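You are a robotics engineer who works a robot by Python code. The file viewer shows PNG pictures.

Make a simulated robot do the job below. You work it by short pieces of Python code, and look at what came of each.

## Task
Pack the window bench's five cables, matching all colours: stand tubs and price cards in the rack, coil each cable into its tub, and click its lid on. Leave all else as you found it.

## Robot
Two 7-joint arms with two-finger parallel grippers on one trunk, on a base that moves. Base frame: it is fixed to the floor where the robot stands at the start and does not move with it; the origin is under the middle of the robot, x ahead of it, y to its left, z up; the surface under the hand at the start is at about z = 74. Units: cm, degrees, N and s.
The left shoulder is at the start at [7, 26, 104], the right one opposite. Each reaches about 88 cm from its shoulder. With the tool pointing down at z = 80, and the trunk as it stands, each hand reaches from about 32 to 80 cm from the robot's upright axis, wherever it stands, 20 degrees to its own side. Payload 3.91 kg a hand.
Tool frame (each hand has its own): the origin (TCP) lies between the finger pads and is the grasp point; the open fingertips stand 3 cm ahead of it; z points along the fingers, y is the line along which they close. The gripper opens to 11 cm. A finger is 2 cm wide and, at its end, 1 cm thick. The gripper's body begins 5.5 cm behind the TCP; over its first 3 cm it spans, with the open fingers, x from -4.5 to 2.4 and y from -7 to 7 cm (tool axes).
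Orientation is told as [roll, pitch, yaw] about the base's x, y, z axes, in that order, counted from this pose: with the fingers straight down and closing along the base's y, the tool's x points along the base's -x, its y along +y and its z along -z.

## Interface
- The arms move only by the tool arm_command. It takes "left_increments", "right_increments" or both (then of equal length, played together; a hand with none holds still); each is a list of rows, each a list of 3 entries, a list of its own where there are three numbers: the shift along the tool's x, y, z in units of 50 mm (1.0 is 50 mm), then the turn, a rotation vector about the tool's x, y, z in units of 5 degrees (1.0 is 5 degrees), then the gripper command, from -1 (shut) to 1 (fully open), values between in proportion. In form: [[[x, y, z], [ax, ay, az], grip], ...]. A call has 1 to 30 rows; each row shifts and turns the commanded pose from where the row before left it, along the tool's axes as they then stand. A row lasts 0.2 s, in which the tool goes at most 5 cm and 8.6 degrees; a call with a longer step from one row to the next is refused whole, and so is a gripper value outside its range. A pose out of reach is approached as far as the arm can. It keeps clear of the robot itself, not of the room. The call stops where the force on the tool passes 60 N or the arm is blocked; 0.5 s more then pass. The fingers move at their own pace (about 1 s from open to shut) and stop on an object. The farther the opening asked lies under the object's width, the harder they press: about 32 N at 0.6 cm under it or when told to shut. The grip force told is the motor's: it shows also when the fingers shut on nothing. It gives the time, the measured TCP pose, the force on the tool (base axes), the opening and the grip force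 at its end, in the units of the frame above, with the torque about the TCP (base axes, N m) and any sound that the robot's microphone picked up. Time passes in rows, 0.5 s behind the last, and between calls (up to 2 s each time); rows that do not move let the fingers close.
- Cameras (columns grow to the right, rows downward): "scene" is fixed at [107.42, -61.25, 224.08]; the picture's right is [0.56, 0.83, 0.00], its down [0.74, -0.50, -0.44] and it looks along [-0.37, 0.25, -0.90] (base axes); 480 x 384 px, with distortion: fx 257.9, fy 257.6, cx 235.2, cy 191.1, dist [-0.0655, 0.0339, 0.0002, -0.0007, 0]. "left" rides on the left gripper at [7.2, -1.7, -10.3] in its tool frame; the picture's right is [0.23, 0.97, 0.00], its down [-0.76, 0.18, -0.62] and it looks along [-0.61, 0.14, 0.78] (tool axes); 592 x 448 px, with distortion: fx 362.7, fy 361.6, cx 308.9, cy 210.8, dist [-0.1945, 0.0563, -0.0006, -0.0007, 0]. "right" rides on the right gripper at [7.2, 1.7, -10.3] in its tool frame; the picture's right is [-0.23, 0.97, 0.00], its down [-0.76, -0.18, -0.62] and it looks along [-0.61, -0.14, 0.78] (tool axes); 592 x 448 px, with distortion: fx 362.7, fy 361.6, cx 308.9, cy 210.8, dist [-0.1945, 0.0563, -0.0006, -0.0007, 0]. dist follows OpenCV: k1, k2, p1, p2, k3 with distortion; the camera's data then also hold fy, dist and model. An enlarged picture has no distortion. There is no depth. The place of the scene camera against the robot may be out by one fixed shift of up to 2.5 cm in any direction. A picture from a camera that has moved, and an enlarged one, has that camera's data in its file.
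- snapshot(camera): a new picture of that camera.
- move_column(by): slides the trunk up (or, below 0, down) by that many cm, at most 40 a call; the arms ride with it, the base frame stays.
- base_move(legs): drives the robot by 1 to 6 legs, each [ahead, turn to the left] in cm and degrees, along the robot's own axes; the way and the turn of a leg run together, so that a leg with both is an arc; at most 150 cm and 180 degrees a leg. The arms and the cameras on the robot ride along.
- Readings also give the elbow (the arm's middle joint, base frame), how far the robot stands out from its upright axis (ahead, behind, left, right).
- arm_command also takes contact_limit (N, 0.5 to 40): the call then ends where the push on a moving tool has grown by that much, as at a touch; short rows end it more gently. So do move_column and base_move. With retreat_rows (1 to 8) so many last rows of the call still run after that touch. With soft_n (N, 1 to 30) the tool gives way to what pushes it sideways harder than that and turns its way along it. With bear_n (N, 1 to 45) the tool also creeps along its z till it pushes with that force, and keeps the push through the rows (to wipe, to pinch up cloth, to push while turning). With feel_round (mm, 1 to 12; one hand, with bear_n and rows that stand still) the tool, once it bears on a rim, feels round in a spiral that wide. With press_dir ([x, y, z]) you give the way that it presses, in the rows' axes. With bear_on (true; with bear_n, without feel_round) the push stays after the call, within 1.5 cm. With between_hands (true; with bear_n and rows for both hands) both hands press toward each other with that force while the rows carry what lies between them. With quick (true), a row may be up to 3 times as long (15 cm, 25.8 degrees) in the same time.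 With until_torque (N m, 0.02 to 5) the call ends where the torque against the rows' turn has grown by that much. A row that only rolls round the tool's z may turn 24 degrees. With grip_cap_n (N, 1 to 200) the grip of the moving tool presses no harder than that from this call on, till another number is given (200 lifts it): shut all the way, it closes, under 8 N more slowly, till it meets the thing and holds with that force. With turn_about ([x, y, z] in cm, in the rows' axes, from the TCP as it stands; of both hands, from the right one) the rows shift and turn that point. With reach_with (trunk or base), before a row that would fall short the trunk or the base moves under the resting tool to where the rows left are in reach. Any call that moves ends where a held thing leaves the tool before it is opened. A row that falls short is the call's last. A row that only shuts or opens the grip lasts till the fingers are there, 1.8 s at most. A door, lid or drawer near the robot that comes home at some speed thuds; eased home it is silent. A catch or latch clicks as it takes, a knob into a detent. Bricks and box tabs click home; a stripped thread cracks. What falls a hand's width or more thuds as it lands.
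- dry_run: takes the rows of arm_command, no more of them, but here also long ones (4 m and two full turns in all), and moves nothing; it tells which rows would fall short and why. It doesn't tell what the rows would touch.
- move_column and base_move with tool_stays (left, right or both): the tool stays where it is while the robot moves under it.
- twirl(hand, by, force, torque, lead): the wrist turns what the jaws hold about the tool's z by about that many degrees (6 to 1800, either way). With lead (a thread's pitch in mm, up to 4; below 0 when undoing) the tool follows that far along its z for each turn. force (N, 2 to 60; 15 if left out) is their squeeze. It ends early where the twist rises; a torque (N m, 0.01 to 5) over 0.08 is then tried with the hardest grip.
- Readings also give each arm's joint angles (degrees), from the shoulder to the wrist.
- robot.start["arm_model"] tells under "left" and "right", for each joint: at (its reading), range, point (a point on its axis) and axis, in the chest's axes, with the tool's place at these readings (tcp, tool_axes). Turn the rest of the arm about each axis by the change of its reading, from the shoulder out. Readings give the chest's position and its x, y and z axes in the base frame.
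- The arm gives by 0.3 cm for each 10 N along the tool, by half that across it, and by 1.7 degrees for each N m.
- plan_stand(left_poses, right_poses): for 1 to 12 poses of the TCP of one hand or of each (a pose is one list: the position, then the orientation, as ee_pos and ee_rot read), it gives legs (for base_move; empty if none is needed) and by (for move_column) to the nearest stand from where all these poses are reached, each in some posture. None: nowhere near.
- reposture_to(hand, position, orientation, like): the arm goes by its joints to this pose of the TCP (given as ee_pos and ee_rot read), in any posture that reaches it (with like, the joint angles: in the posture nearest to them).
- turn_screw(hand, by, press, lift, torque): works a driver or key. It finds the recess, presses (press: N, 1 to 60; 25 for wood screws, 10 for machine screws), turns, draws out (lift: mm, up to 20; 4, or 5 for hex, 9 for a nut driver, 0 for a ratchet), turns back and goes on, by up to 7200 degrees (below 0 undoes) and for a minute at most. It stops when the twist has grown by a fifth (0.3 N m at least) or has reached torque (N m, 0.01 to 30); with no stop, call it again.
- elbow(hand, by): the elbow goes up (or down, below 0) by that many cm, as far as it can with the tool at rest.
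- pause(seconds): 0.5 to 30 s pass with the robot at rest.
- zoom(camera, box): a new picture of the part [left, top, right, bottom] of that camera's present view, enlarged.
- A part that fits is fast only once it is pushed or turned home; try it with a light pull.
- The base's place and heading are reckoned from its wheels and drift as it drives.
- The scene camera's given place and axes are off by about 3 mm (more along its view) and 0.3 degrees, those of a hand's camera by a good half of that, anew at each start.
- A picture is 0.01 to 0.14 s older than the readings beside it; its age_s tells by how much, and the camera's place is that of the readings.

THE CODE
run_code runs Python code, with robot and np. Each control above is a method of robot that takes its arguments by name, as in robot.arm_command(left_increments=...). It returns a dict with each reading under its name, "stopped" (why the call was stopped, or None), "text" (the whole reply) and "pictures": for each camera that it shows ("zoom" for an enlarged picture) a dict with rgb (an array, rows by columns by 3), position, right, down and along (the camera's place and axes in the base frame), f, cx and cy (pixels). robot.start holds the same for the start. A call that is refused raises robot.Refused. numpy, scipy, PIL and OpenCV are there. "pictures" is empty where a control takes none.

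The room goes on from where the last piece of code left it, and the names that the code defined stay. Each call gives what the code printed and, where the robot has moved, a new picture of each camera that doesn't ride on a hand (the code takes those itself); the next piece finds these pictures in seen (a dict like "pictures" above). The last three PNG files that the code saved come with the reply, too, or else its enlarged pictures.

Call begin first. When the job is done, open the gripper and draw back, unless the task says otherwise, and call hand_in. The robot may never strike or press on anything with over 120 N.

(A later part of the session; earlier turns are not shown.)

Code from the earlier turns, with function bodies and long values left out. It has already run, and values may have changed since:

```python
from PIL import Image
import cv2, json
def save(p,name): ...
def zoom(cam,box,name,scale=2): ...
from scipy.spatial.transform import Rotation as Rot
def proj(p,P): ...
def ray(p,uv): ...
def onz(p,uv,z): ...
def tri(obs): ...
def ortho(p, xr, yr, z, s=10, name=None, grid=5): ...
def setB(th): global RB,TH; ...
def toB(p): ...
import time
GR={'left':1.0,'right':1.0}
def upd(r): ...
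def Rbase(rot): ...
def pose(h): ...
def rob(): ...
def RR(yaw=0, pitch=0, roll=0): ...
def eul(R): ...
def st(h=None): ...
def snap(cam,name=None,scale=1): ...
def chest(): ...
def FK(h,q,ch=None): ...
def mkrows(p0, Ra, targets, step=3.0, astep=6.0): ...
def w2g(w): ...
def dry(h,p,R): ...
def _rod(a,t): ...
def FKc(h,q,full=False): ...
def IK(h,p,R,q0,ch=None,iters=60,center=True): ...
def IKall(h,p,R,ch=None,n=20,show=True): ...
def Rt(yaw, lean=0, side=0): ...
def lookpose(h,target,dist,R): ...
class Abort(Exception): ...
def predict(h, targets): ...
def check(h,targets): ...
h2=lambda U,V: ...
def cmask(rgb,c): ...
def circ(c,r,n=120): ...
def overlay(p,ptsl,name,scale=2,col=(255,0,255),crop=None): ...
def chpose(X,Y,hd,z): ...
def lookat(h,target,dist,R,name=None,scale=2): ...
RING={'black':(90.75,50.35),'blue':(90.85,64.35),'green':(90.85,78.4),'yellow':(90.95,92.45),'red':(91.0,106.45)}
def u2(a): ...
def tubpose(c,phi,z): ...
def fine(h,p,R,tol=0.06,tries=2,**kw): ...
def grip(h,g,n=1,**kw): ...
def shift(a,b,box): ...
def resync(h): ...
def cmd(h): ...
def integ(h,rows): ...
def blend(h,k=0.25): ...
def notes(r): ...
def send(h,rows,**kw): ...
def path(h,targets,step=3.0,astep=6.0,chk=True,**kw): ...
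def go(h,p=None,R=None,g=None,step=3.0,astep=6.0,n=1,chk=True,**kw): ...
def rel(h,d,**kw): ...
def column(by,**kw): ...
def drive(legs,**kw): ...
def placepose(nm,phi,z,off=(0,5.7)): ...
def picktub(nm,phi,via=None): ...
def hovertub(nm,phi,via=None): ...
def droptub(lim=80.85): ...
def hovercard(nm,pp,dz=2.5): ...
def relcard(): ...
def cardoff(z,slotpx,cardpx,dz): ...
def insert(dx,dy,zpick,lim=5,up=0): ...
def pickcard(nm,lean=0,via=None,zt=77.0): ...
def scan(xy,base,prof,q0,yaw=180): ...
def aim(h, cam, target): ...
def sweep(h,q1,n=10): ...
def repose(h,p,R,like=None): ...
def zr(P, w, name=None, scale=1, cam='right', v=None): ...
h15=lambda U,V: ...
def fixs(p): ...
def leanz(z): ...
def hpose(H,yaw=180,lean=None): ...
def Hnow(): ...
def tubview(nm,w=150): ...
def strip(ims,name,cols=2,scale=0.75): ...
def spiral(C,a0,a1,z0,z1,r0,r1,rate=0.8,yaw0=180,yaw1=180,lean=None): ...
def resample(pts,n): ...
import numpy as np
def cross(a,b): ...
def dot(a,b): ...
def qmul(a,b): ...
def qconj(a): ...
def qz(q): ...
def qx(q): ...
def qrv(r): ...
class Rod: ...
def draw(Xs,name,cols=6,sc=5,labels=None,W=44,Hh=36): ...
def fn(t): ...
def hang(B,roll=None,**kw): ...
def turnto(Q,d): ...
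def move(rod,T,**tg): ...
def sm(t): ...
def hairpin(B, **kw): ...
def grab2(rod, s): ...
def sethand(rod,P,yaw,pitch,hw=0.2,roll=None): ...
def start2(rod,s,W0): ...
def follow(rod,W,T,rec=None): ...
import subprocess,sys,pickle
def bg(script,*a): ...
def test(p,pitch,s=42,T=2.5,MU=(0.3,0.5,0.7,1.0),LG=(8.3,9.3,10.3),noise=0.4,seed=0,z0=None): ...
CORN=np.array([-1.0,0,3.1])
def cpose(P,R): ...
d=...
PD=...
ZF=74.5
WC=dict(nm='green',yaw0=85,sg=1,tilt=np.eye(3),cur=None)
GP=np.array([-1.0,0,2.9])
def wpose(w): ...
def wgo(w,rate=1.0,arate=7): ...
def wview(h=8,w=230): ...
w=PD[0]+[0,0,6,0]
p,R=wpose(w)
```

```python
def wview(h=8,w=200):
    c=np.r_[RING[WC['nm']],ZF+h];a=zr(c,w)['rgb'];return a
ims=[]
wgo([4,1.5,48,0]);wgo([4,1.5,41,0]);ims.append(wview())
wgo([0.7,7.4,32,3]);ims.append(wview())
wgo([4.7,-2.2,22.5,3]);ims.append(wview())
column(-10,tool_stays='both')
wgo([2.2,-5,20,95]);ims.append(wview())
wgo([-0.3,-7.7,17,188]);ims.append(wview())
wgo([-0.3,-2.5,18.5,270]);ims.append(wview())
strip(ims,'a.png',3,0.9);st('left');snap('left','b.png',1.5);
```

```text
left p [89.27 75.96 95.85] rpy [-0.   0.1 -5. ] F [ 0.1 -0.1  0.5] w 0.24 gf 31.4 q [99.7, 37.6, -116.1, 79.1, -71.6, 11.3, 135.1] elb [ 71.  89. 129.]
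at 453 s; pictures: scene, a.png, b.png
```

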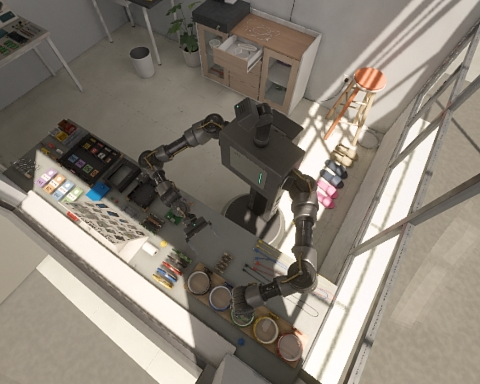

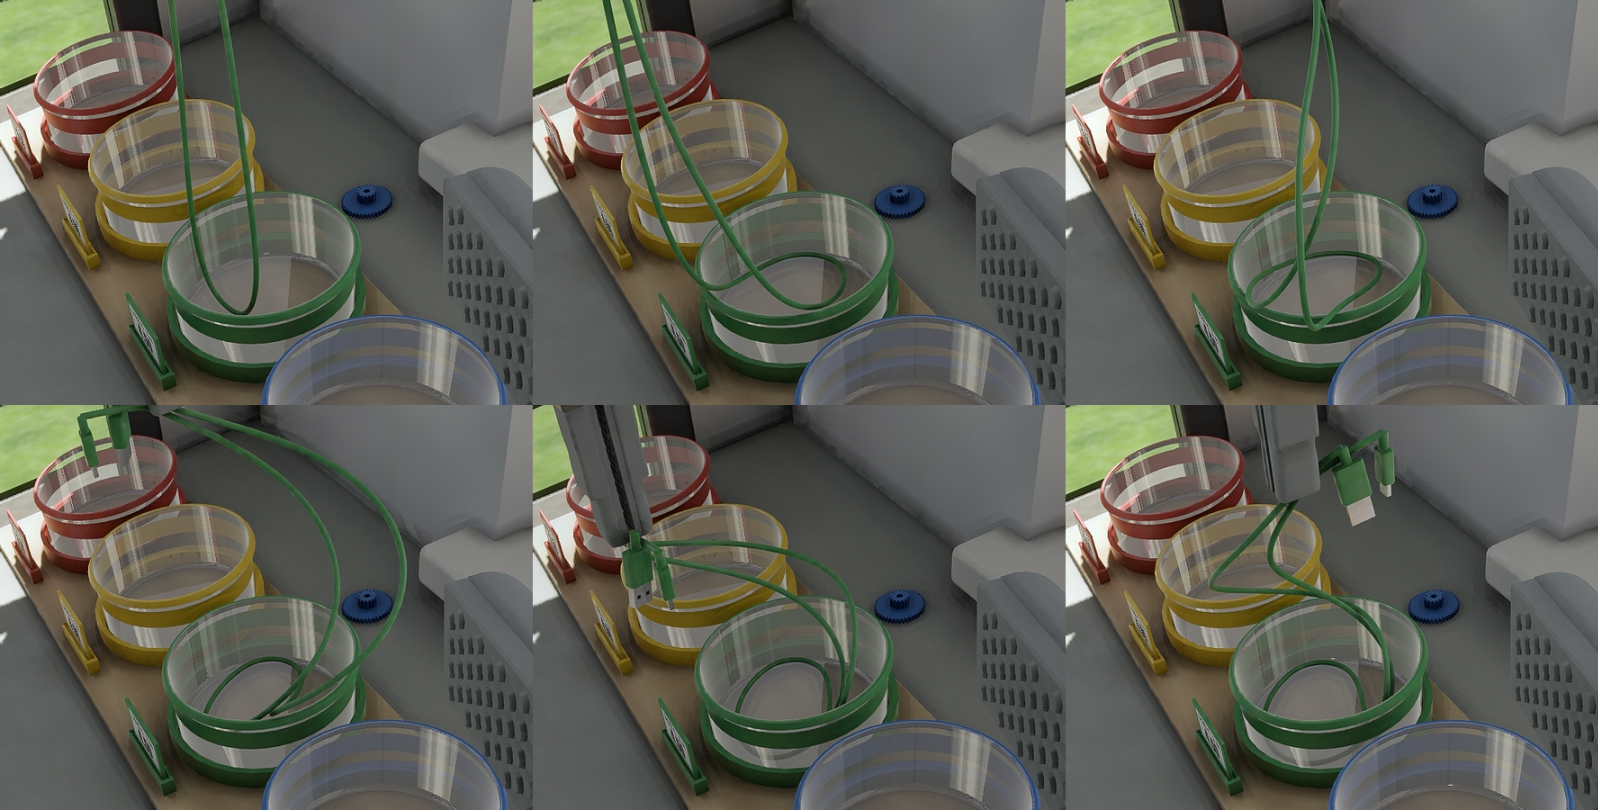

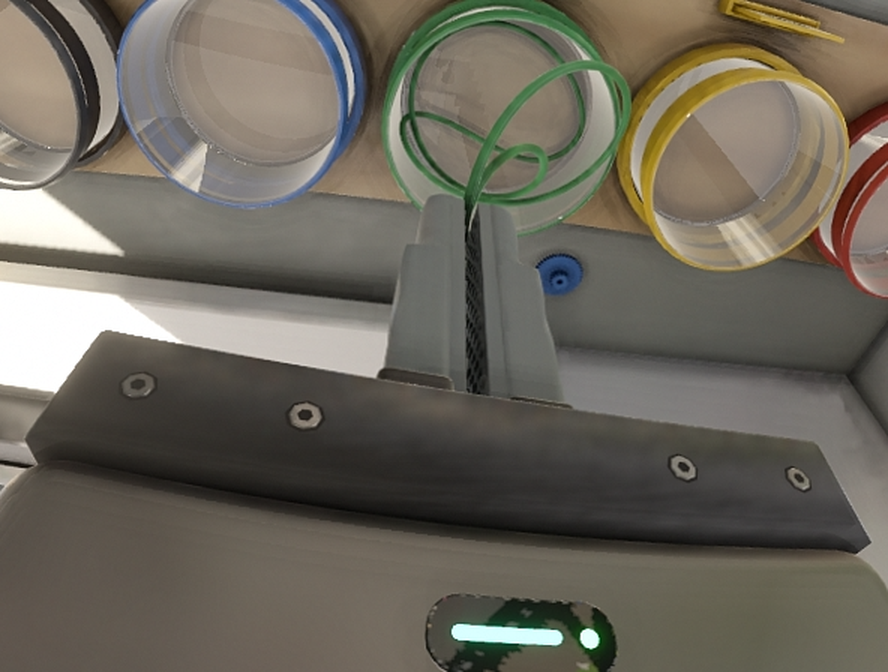

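```python
zr([90.5,77,86],190,'a.png',1.8)
zoom('left',[230,0,450,170],'b.png',1.5);
```

```text
at 453 s; pictures: a.png, b.png
```

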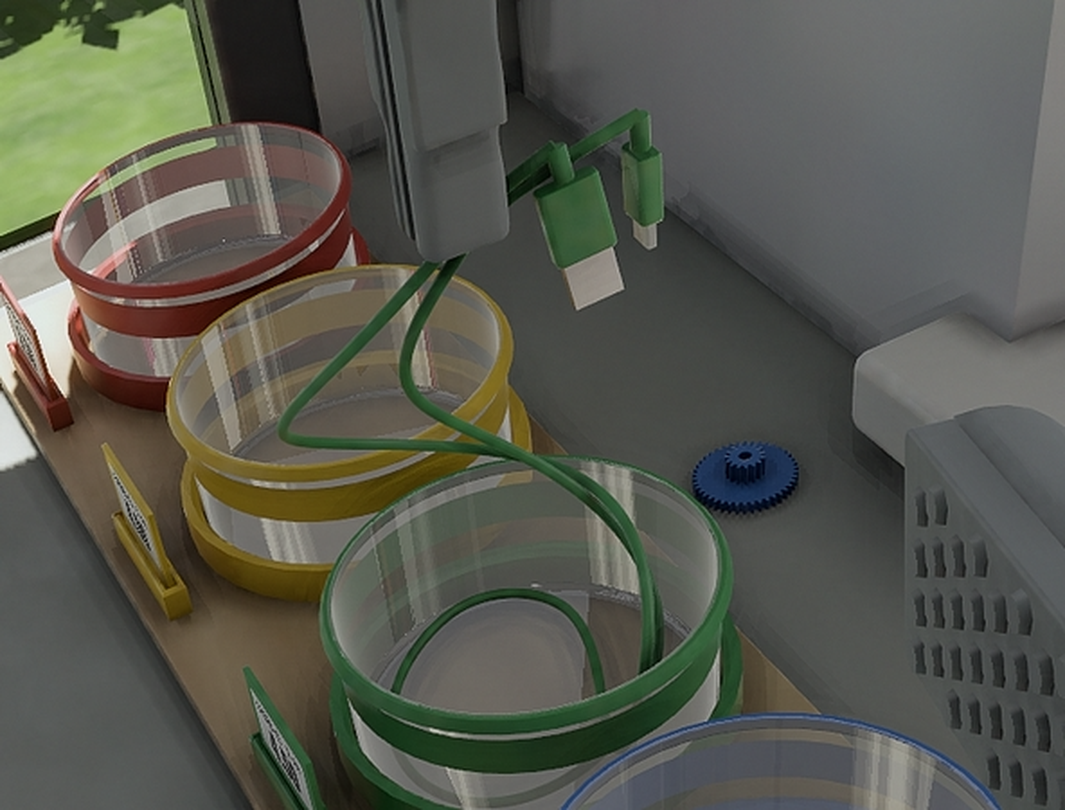

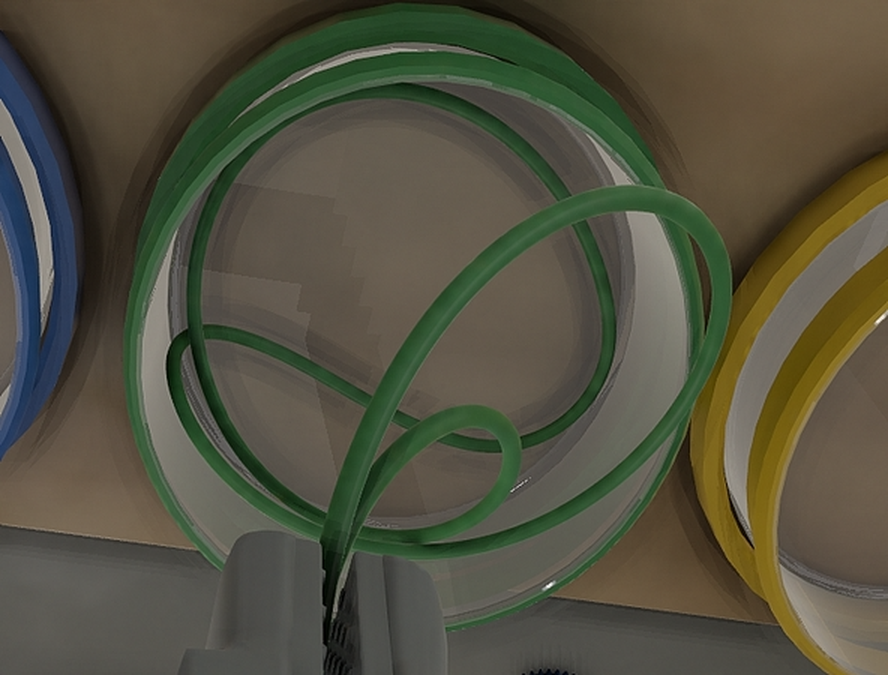

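```python
def wv2():
    c=np.r_[RING[WC['nm']],ZF+5];a=zr(c,150)['rgb'];b=robot.zoom(camera='left',box=[200,0,592,296])['pictures']['zoom']['rgb']
    return np.hstack([a,b])
ims=[]
wgo([0.2,-4,12.5,284],rate=0.7);ims.append(wv2())
wgo([0.5,-5,7,297],rate=0.7);ims.append(wv2())
strip(ims,'a.png',1,1);st('left')
```

```text
left p [92.19 73.39 84.51] rpy [-0.1  0.  22. ] F [-0.1  1.   1.9] w 0.26 gf 32.6 q [83.9, 28.6, -112.0, 58.8, -65.6, 7.9, 153.4] elb [ 73.  84. 120.]
at 459 s; pictures: scene, a.png
```

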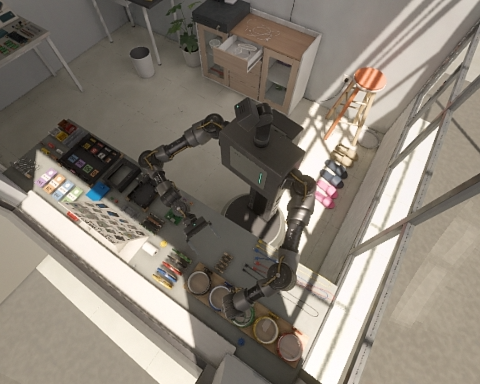

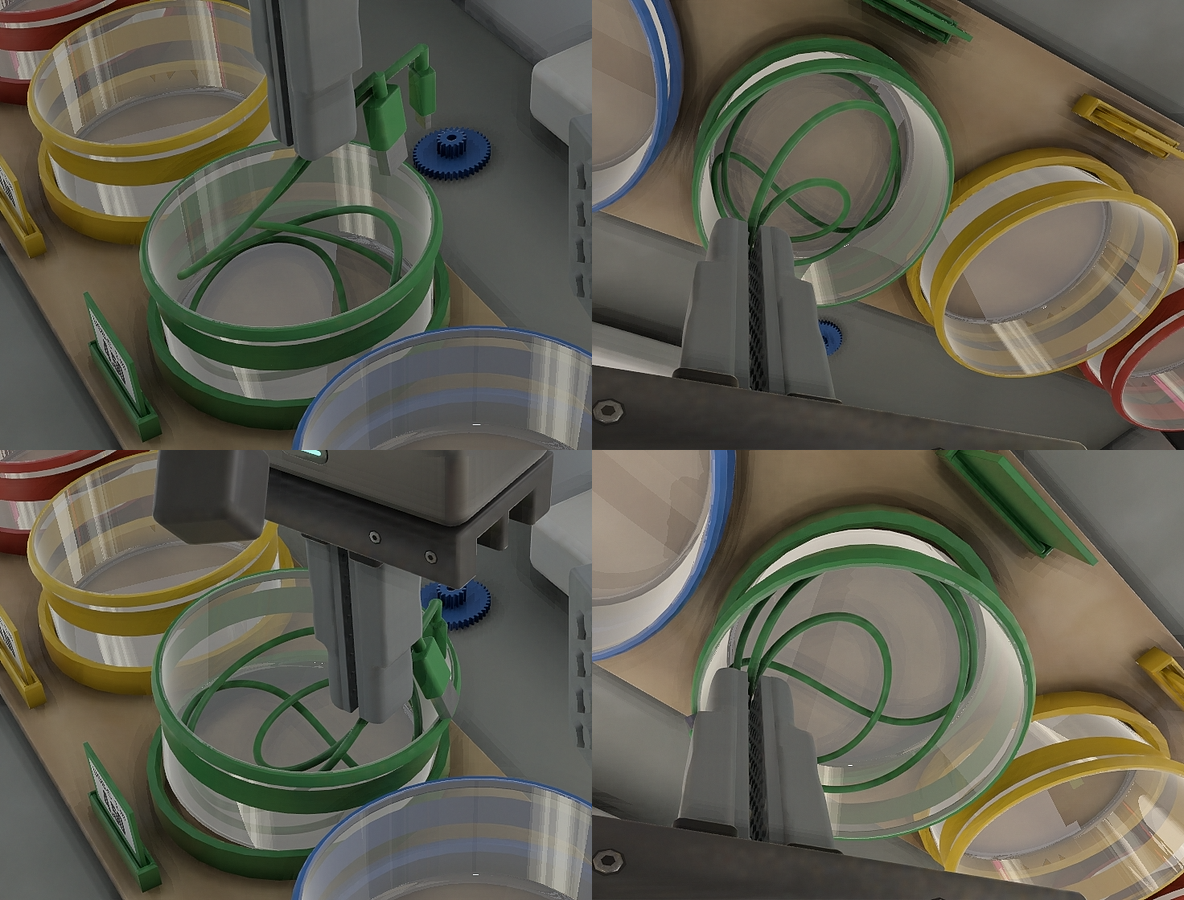

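```python
ims=[]
wgo([-0.3,-4,9,297],rate=0.5);wgo([-1.2,-2.4,9,297],rate=0.5);ims.append(wv2());st('left')
wgo([-1.2,-2.4,6,297],rate=0.5);ims.append(wv2())
strip(ims,'a.png',1,1);st('left')
```

```text
left p [89.66 75.45 86.38] rpy [-0.1  0.  22. ] F [ 0.2 -0.2  0.2] w 0.26 gf 31.9 q [85.8, 35.4, -109.7, 70.4, -67.8, 3.9, 156.8] elb [ 71.  88. 122.]
left p [89.71 75.37 83.29] rpy [ 0.   0.1 22. ] F [0.1 0.1 0.1] w 0.26 gf 32.2 q [82.2, 34.0, -109.9, 66.9, -65.1, 3.2, 155.1] elb [ 71.  87. 119.]
at 466 s; pictures: scene, a.png
```

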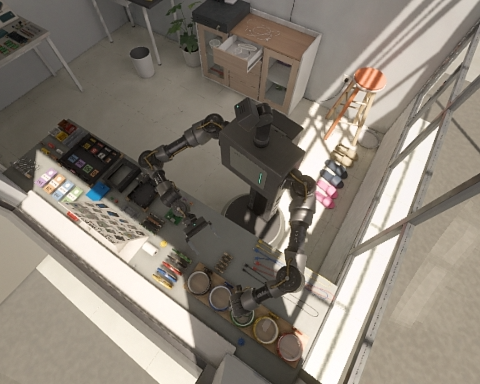

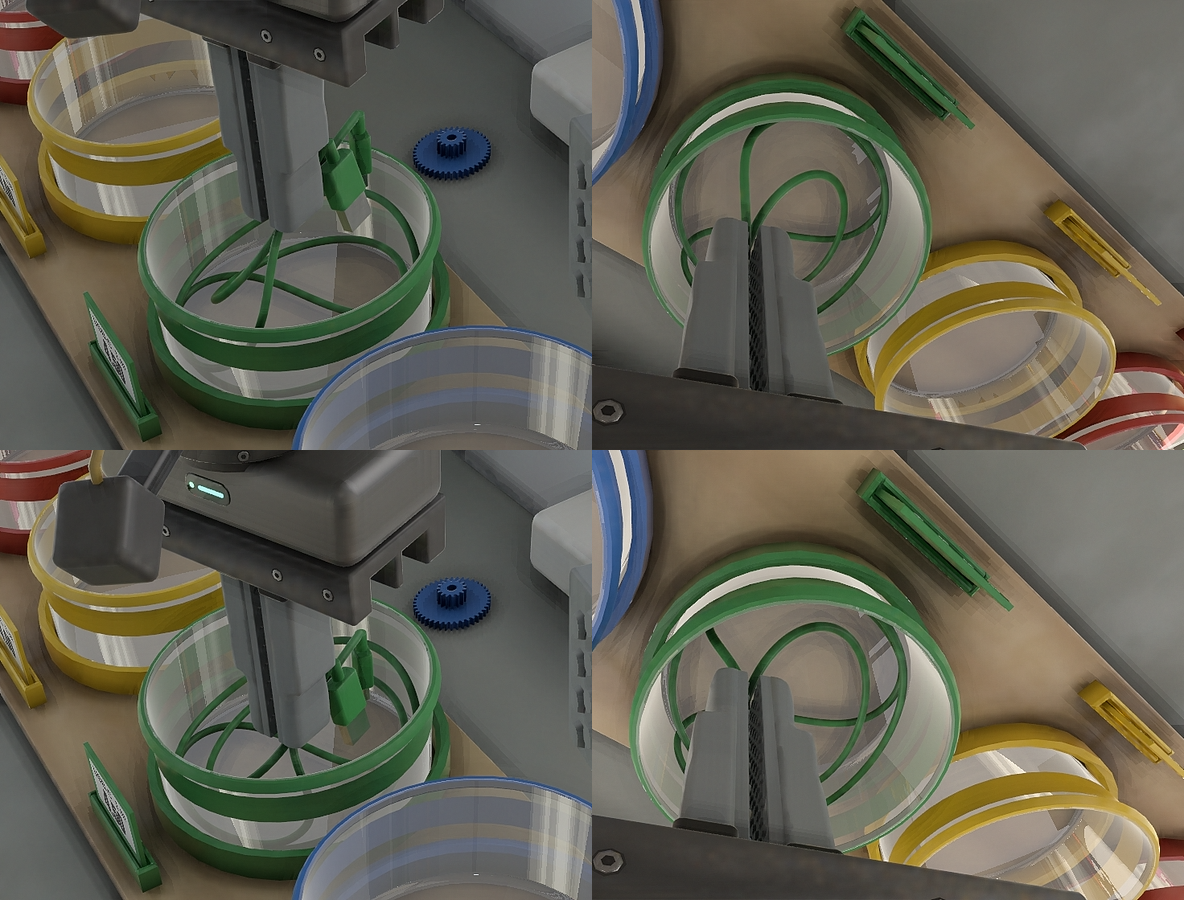

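```python
ims=[]
w=np.array([-1.0,-2.4,3.2,297]);go('left',*wpose(w),step=0.4,contact_limit=2.5);WC['cur']=w;ims.append(wv2());st('left')
w=np.array([-0.3,-2.2,2.2,297]);go('left',*wpose(w),step=0.3,contact_limit=2.5);WC['cur']=w;ims.append(wv2());st('left')
strip(ims,'a.png',1,1)
```

```text
left p [89.85 75.46 80.45] rpy [ 0.   0.1 22. ] F [ 0.7 -0.2  0.1] w 0.27 gf 32.2 q [79.1, 32.2, -110.3, 62.0, -62.6, 3.6, 152.7] elb [ 71.  86. 118.]
left p [90.37 75.77 79.54] rpy [ 0.  0. 22.] F [-0.3  0.   1. ] w 0.27 gf 31.9 q [78.2, 31.3, -110.7, 58.7, -61.7, 4.6, 150.8] elb [ 71.  85. 117.]
at 470 s; pictures: scene, a.png
```

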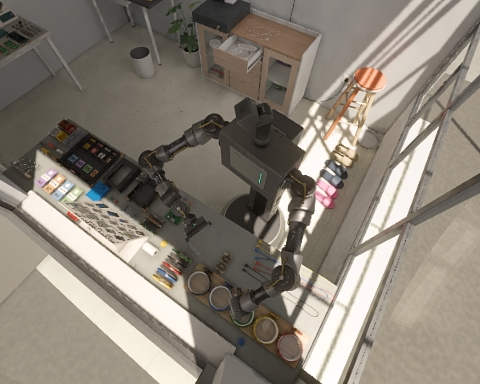

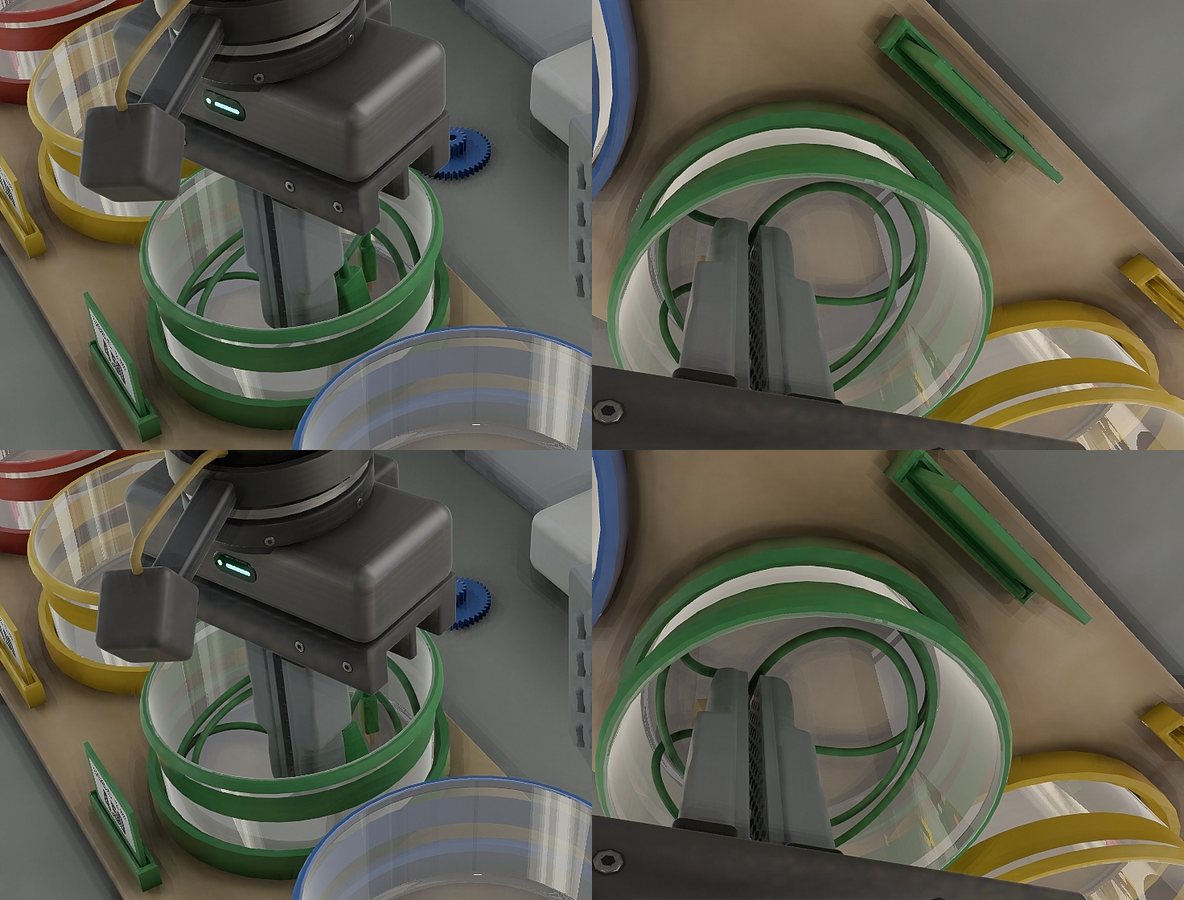

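```python
ims=[]
grip('left',w2g(1.1),n=3);ims.append(wv2())
rel('left',[0,0,4],step=0.4);grip('left',w2g(2.0));rel('left',[0,0,5],step=0.8);ims.append(wv2());st('left')
strip(ims,'a.png',1,1)
```

```text
left p [90.3  75.9  88.64] rpy [-0.1 -0.1 22. ] F [-0.2  0.1 -0.4] w 2.04 gf 0.0 q [87.4, 35.6, -108.6, 69.5, -70.3, 4.9, 155.4] elb [ 71.  88. 123.]
at 476 s; pictures: scene, a.png
```

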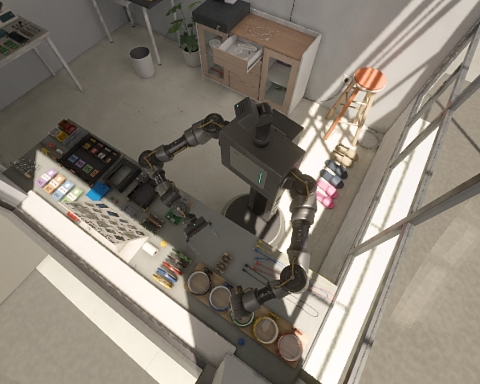

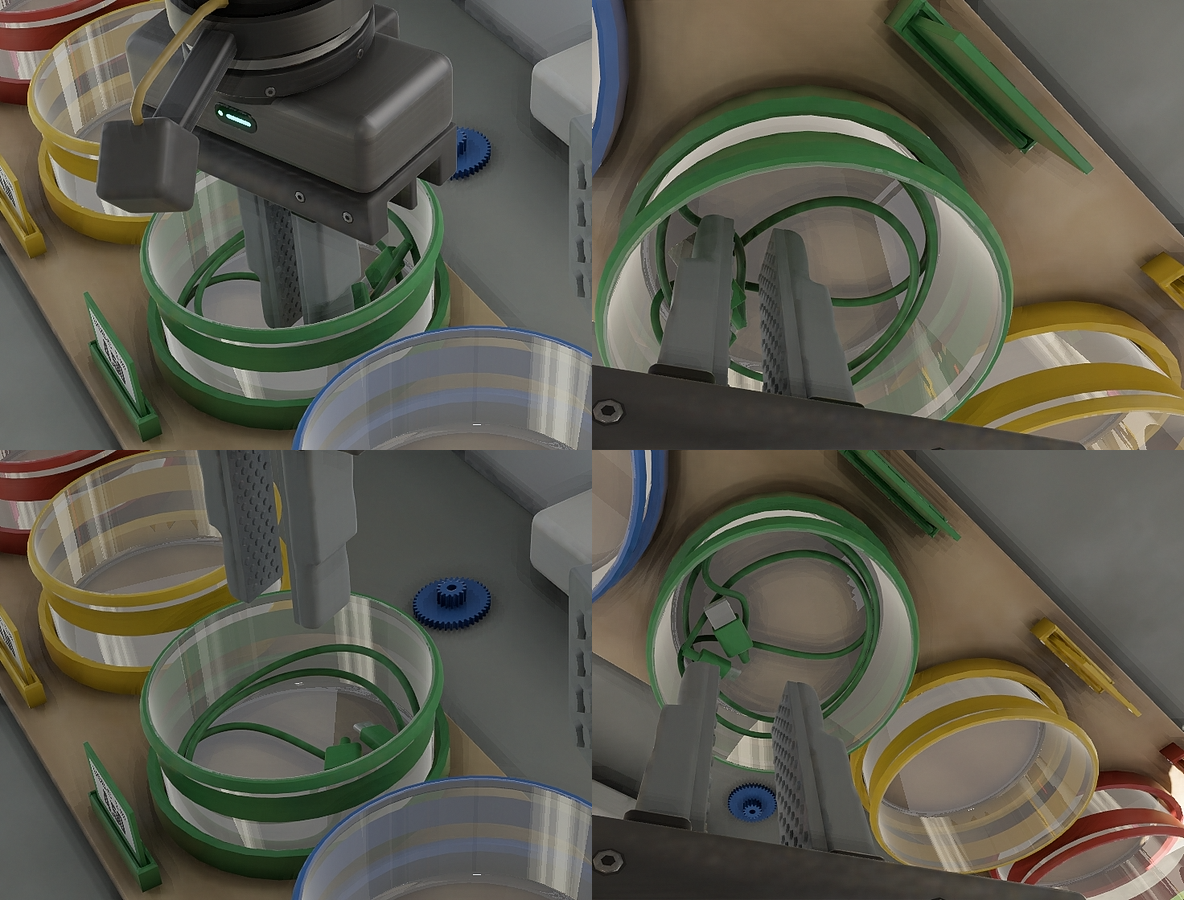

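```python
path('left',[([88,78,96],RR(300),1.0),([80,88,94],RR(200),1.0)],astep=8)
T=[([72,96,92],Rt(150,-12),1.0)]
print(predict('left',T),dry('left',*T[0][:2]))
zr([60,106,74],90,'a.png',2)
v=fixs(snap('scene'));b_=fixs(zr([60,105,74],50,cam='scene',v=v));ortho(b_,(50,68),(92,118),74,s=40,name='b.png',grid=0);st()
```

```text
(array([  99.24870492,   68.23903454, -119.37754428,   99.7836985 ,
        -80.80438487,    1.77608003,  -81.13409941]), np.float64(104.28294388817028), np.float64(3.1956151324506124), np.float64(2.4613922385709617e-14)) every row is in reach
left p [80.02 88.04 93.98] rpy [   0.3    0.  -159.9] F [ 0.5 -1.3 -0.1] w 10.97 gf 0.0 q [105.5, 59.1, -125.3, 99.0, -67.0, 4.5, -23.2] elb [ 62. 101. 130.]
right p [ 75.03  46.53 106.71] rpy [   0.    77.6 -108. ] F [ 1.  -0.1 -0.5] w 11.02 gf 0.1 q [67.6, 30.9, -84.5, 112.8, -13.2, -5.0, -109.4] elb [ 58.   0. 113.]
robot [25.75 48.24 -8.5 ] chest z 125.37 t 481.4
at 481 s; pictures: scene, a.png, b.png
```

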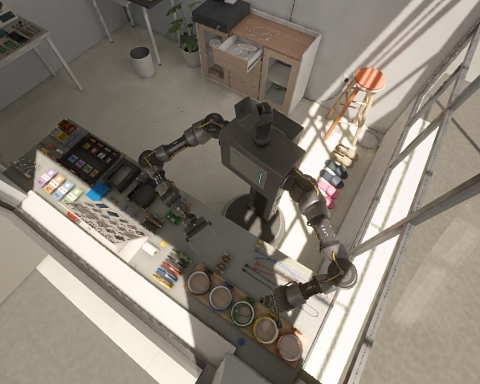

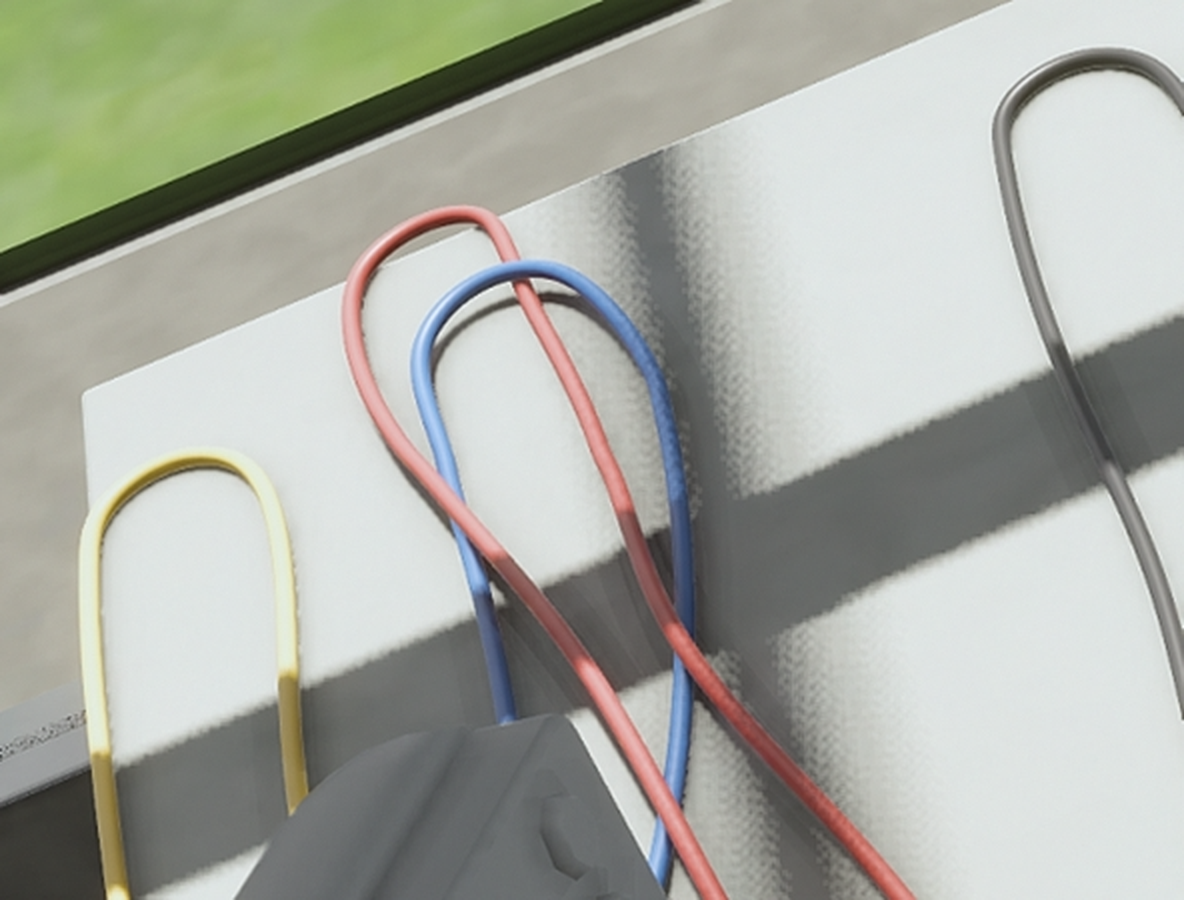

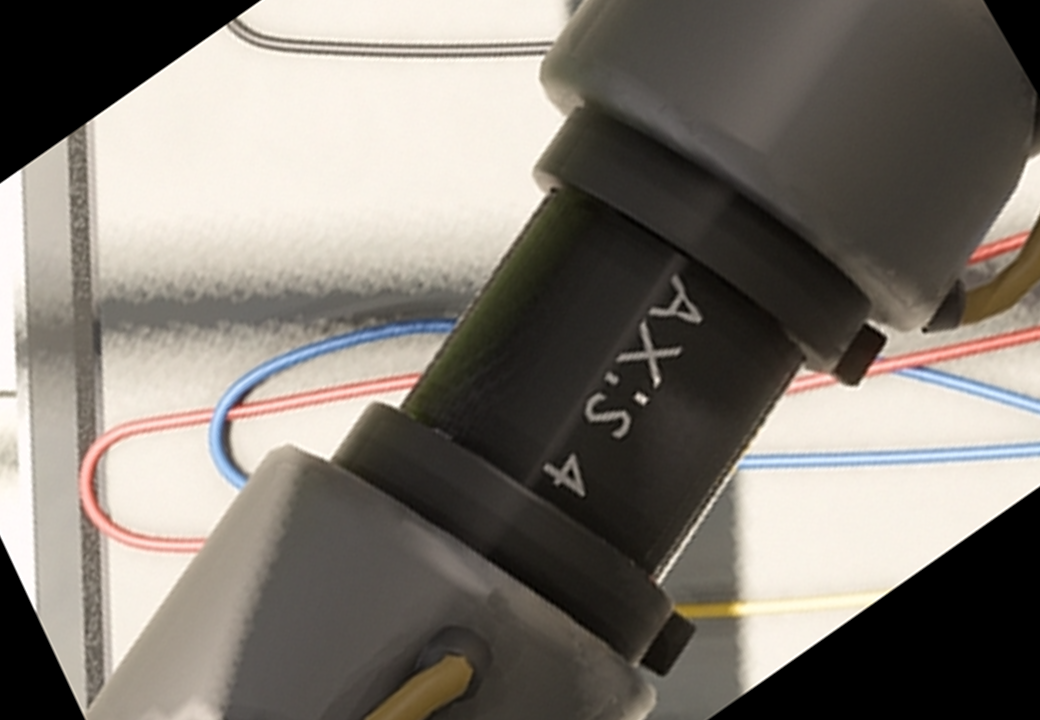

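```python
vr=snap('right');ortho(vr,(85,120),(70,125),73.6,s=18,name='a.png',grid=2)
v=lookat('left',[62,70,74],30,Rt(180,0));st('left')
ortho(v,(50,74),(60,88),73.85,s=42,name='b.png',grid=1);
```

```text
left p [66.2  70.91 91.25] rpy [  -0.4    0.3 -179.9] F [-0.5  0.5  0.3] w 10.97 gf 0.1 q [99.8, 42.1, -122.5, 134.9, -66.5, -12.7, 6.6] elb [ 69.  92. 128.]
at 483 s; pictures: scene, a.png, b.png
```

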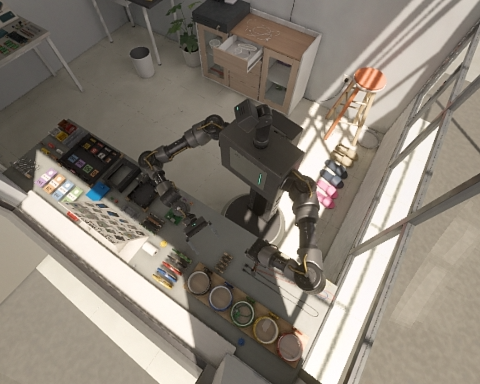

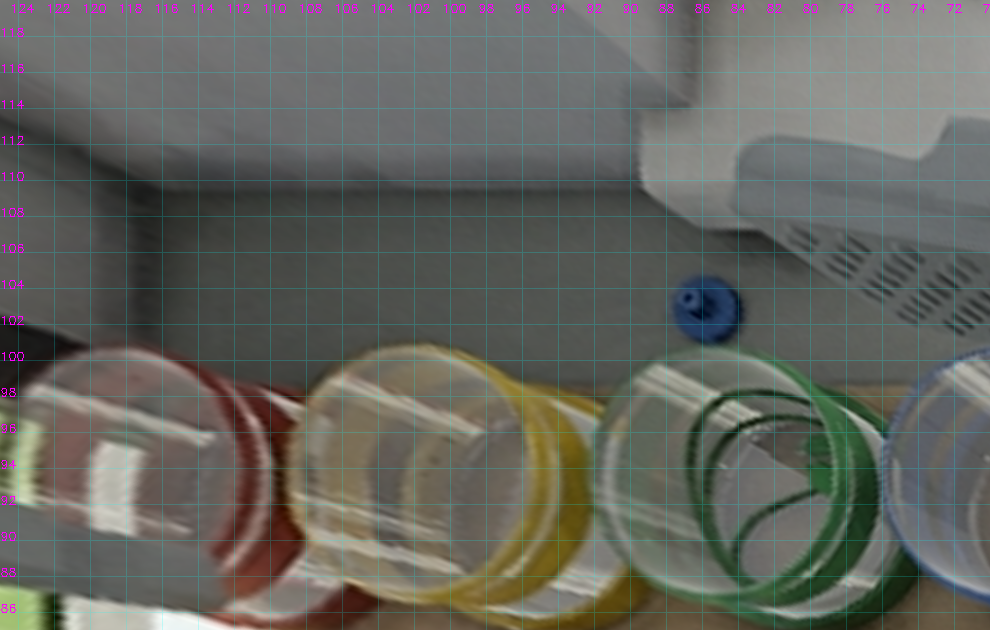

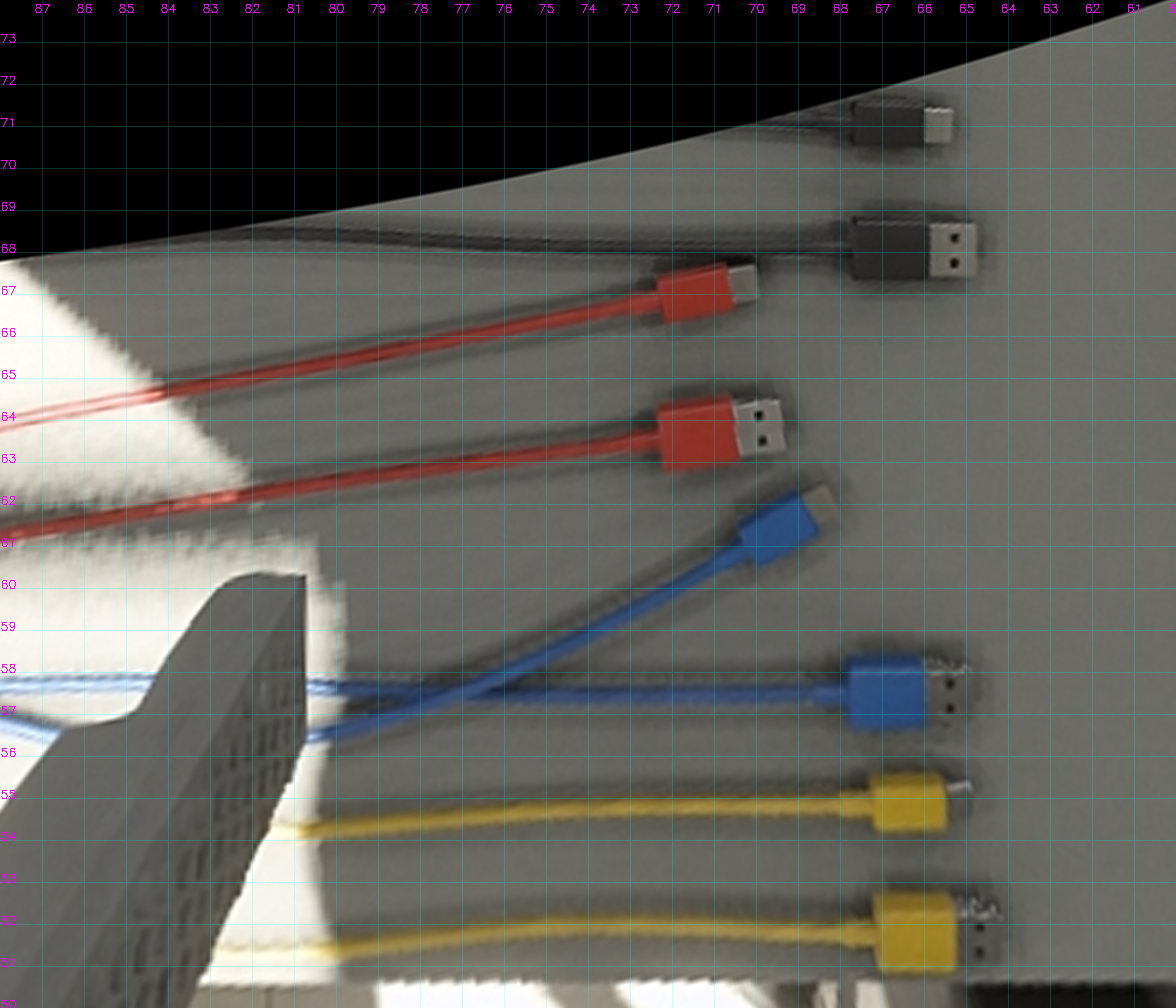

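```python
WP=np.array([[4,1.5,50,0],[4,1.5,42,0],[0.7,7.4,33,3],[4.7,-2.2,23.3,3],[2.2,-5,20.5,95],[-0.3,-7.7,17.5,188],[-0.3,-2.5,19,270],[0.2,-4,12.5,284],[-0.6,-3.6,9.5,297],[-1.2,-2.4,8.5,297],[-1.0,-2.4,3.2,297],[-0.3,-2.2,2.2,297]],float)
HB=np.array([[x,y,z] for x in(-2.4,2.4) for y in(-6.3,6.3) for z in(-5.5,-11)]+[[x,y,z] for x in(6,10.2) for y in(-4,0.5) for z in(-9,-14)]+[[-4.7,0,-6],[-4.7,0,-11]]+[[5*np.cos(a),5*np.sin(a),z] for a in np.arange(0,6.28,0.78) for z in(-15,-26)])
def audit(nm,yaw0,sg,tilt,czs,base=None,show=True):
    base=rob() if base is None else base;old=dict(WC);WC.update(nm=nm,yaw0=yaw0,sg=sg,tilt=tilt)
    q=np.array([125,40,-125,80,-70,20,-150.*sg]);rows=[]
    for k in range(len(WP)-1):
        cz=czs[0] if k<2 else czs[1] if k<3 else czs[2];ch=chpose(*base,cz);o=[]
        for t in np.linspace(0,1,5):
            p,R=wpose(WP[k]+(WP[k+1]-WP[k])*t);q,e,m=IK('left',p,R,q,ch,iters=40 if k+t==0 else 16);H=p+HB@R.T
            o.append([e,-m,FK('left',q,ch)[2][3][1],H[:,0].max(),H[:,1].max(),-H[H[:,2]<89][:,1].min(initial=200)])
        o=np.max(o,0);rows.append(o)
        if show: print(k,np.round(q),'err %.1f marg %.0f elbY %.0f X %.1f Y %.1f'%(o[0],-o[1],o[2],o[3],o[4]))
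    WC.update(old);o=np.max(rows,0);print(nm,yaw0,sg,czs,np.round(base),'err %.1f marg %.0f elbY %.0f X %.1f Y %.1f lowY %.1f'%(o[0],-o[1],o[2],o[3],o[4],-o[5]))
def tiltY(a,b=0): return Rot.from_euler('xy',[a,-b],degrees=True).as_matrix()
audit('yellow',100,1,np.eye(3),(140,130,120))
audit('yellow',100,1,tiltY(8),(140,130,120),show=False)
audit('blue',70,1,np.eye(3),(138,128,120),show=False)
audit('black',55,1,np.eye(3),(138,128,120),show=False)
audit('red',118,1,tiltY(15),(138,128,118))
```

```text
0 [ 115.   50. -131.   66.  -77.   23. -148.] err 0.0 marg 3 elbY 96 X 95.6 Y 100.0
1 [ 102.   58. -117.   87.  -73.    7. -130.] err 0.0 marg 7 elbY 100 X 95.6 Y 100.0
2 [ 100.   44. -130.   49.  -68.   27. -151.] err 0.0 marg 4 elbY 99 X 98.9 Y 101.4
3 [ 110.   52. -124.   63.  -80.   19.  -58.] err 0.0 marg 4 elbY 97 X 101.5 Y 103.7
4 [ 109.   59. -119.   89.  -78.   10.   55.] err 0.0 marg 4 elbY 101 X 98.5 Y 106.4
5 [ 106.   47. -119.   68.  -79.   16.  128.] err 0.0 marg 5 elbY 101 X 95.0 Y 101.2
6 [  94.   44. -110.   59.  -77.   11.  138.] err 0.0 marg 5 elbY 95 X 96.6 Y 96.4
7 [  88.   44. -102.   55.  -78.    6.  148.] err 0.0 marg 6 elbY 93 X 97.5 Y 95.2
8 [  86.   46. -101.   59.  -77.    5.  149.] err 0.0 marg 6 elbY 94 X 97.5 Y 95.7
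9 [ 77.  44. -93.  51. -75.  -0. 143.] err 0.0 marg 7 elbY 94 X 96.5 Y 95.8
10 [ 75.  42. -90.  46. -75.  -1. 139.] err 0.0 marg 8 elbY 92 X 96.9 Y 96.4
yellow 100 1 (140, 130, 120) [26. 48. -8.] err 0.0 marg 3 elbY 101 X 101.5 Y 106.4 lowY 80.4
yellow 100 1 (140, 130, 120) [26. 48. -8.] err 0.0 marg 2 elbY 99 X 101.5 Y 104.6 lowY 78.4
blue 70 1 (138, 128, 120) [26. 48. -8.] err 0.0 marg 8 elbY 87 X 102.6 Y 79.6 lowY 55.2
black 55 1 (138, 128, 120) [26. 48. -8.] err 0.0 marg 7 elbY 75 X 103.0 Y 65.9 lowY 41.7
0 [ 113.   50. -132.   50.  -82.   11. -148.] err 0.7 marg 0 elbY 97 X 96.6 Y 111.2
1 [ 104.   58. -122.   74.  -79.   -1. -125.] err 0.0 marg 2 elbY 100 X 96.6 Y 111.2
2 [  96.   42. -140.   28.  -69.   27. -148.] err 0.3 marg 0 elbY 99 X 99.7 Y 113.7
3 [ 110.   54. -123.   48.  -84.    5.  -57.] err 3.3 marg 0 elbY 98 X 100.8 Y 115.5
4 [ 113.   59. -126.   77.  -84.    1.   60.] err 0.4 marg 0 elbY 101 X 96.1 Y 116.4
5 [ 104.   46. -121.   46.  -84.    6.  125.] err 0.2 marg 0 elbY 101 X 96.1 Y 108.1
6 [  90.   40. -106.   27.  -82.   -1.  128.] err 0.3 marg 0 elbY 94 X 99.1 Y 107.9
7 [ 84.  38. -88.  16. -81. -15. 131.] err 0.0 marg 1 elbY 90 X 99.6 Y 106.9
8 [ 78.  44. -69.  27. -84. -30. 133.] err 0.6 marg 0 elbY 93 X 99.6 Y 106.5
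9 [ 67.  41. -41.  20. -75. -50. 117.] err 0.7 marg 0 elbY 93 X 98.4 Y 106.7
10 [ 52.  38.   0.  32. -61. -81.  93.] err 0.0 marg 10 elbY 93 X 98.6 Y 107.4
red 118 1 (138, 128, 118) [26. 48. -8.] err 3.3 marg 0 elbY 101 X 100.8 Y 116.4 lowY 90.0
at 483 s; pictures: none, as the robot has not moved
```

```python
def pregrab(xy,yaw,w,lean=35,via=None):
    R=Rt(yaw,lean);g=w2g(w);T=[(via[0],via[1],g)] if via else []
    path('left',T+[(*cpose([*xy,81],R),g),(*cpose([*xy,75.6],R),g,4)],astep=8);st('left')
    v=snap('left');p,Rr=pose('left');pts=[]
    for sy in(-1,1):
        for t in np.linspace(0,1,6): c=p+Rr@(CORN+[0,sy*(w/2+t),0]);c[2]=73.8;pts.append(c)
    return overlay(v,[np.array(pts)],None,scale=3,crop=(130,0,480,270))
def grab(dxy=(0,0),lift=4):
    p,R=cmd('left');c=p+R@CORN;c[:2]+=dxy
    go('left',*cpose([c[0],c[1],74.5],R),step=0.6,contact_limit=3)
    go('left',*cpose([c[0],c[1],73.0],R),step=0.2,contact_limit=3);print('touch',np.round(pose('left')[0]+R@CORN,2))
    grip('left',w2g(1.6),n=1);grip('left',-1,grip_cap_n=32);st('left')
    rel('left',[0.3,0.5,lift],step=1);st('left')
    return overlay(snap('left'),[],None,scale=3,crop=(130,0,480,270))
Image.fromarray(pregrab((53.4,70.0),270,3.9,via=([62,68,88],Rt(230,20)))).save('a.png')
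```

```text
left p [53.37 69.17 78.73] rpy [ -0.1  35.1 -90. ] F [ 0.2 -0.2 -1. ] w 3.94 gf 0.0 q [76.9, -7.6, -145.7, 122.2, -73.3, -11.9, 141.4] elb [ 71.  61. 114.]
at 487 s; pictures: scene, a.png
```

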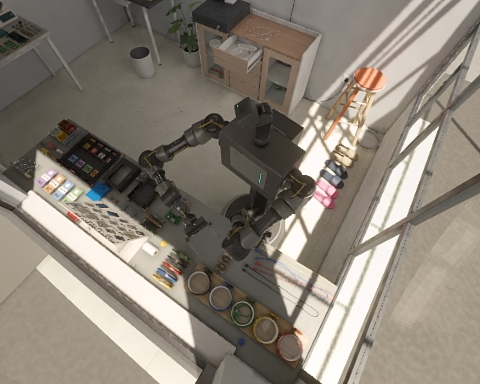

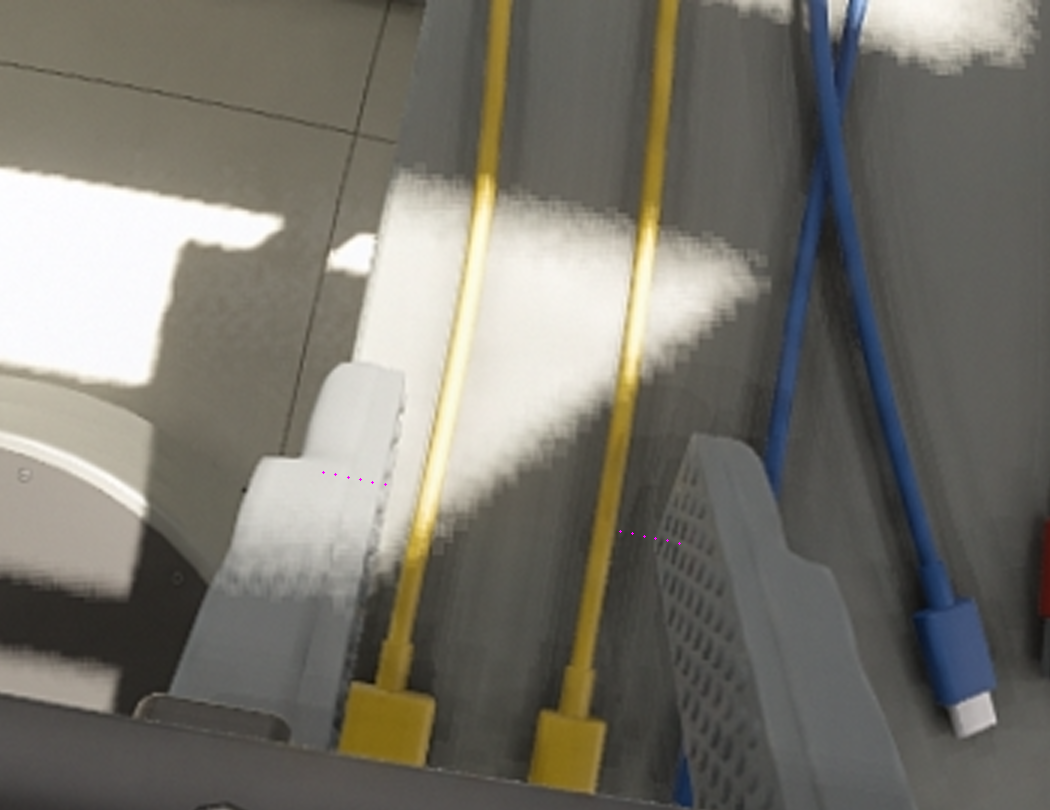

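```python
im=grab((0.25,-0.4));Image.fromarray(im).save('a.png')
```

```text
>> stopped in row 5 (left hand): the force on the tool changed by as much as was asked; the commanded pose now lies on the row's line, as far along as the tool got
  STOPPED stopped in row 5 (left hand): the force on the tool changed by as much as was asked; the commanded pose now lies on the row's line, as far along as the tool got
touch [53.57 69.62 73.98]
left p [53.6  68.62 77.09] rpy [  0.1  35.  -89.9] F [0.2 0.5 0.7] w 0.31 gf 26.2 q [75.0, -7.6, -146.3, 118.2, -73.0, -12.4, 138.7] elb [ 70.  61. 113.]
left p [54.04 69.22 80.94] rpy [  0.1  35.  -89.9] F [-0.2 -0.8 -0.4] w 0.27 gf 25.7 q [79.9, -6.8, -143.6, 125.9, -74.4, -10.5, 142.8] elb [ 72.  61. 116.]
at 498 s; pictures: scene, a.png
```

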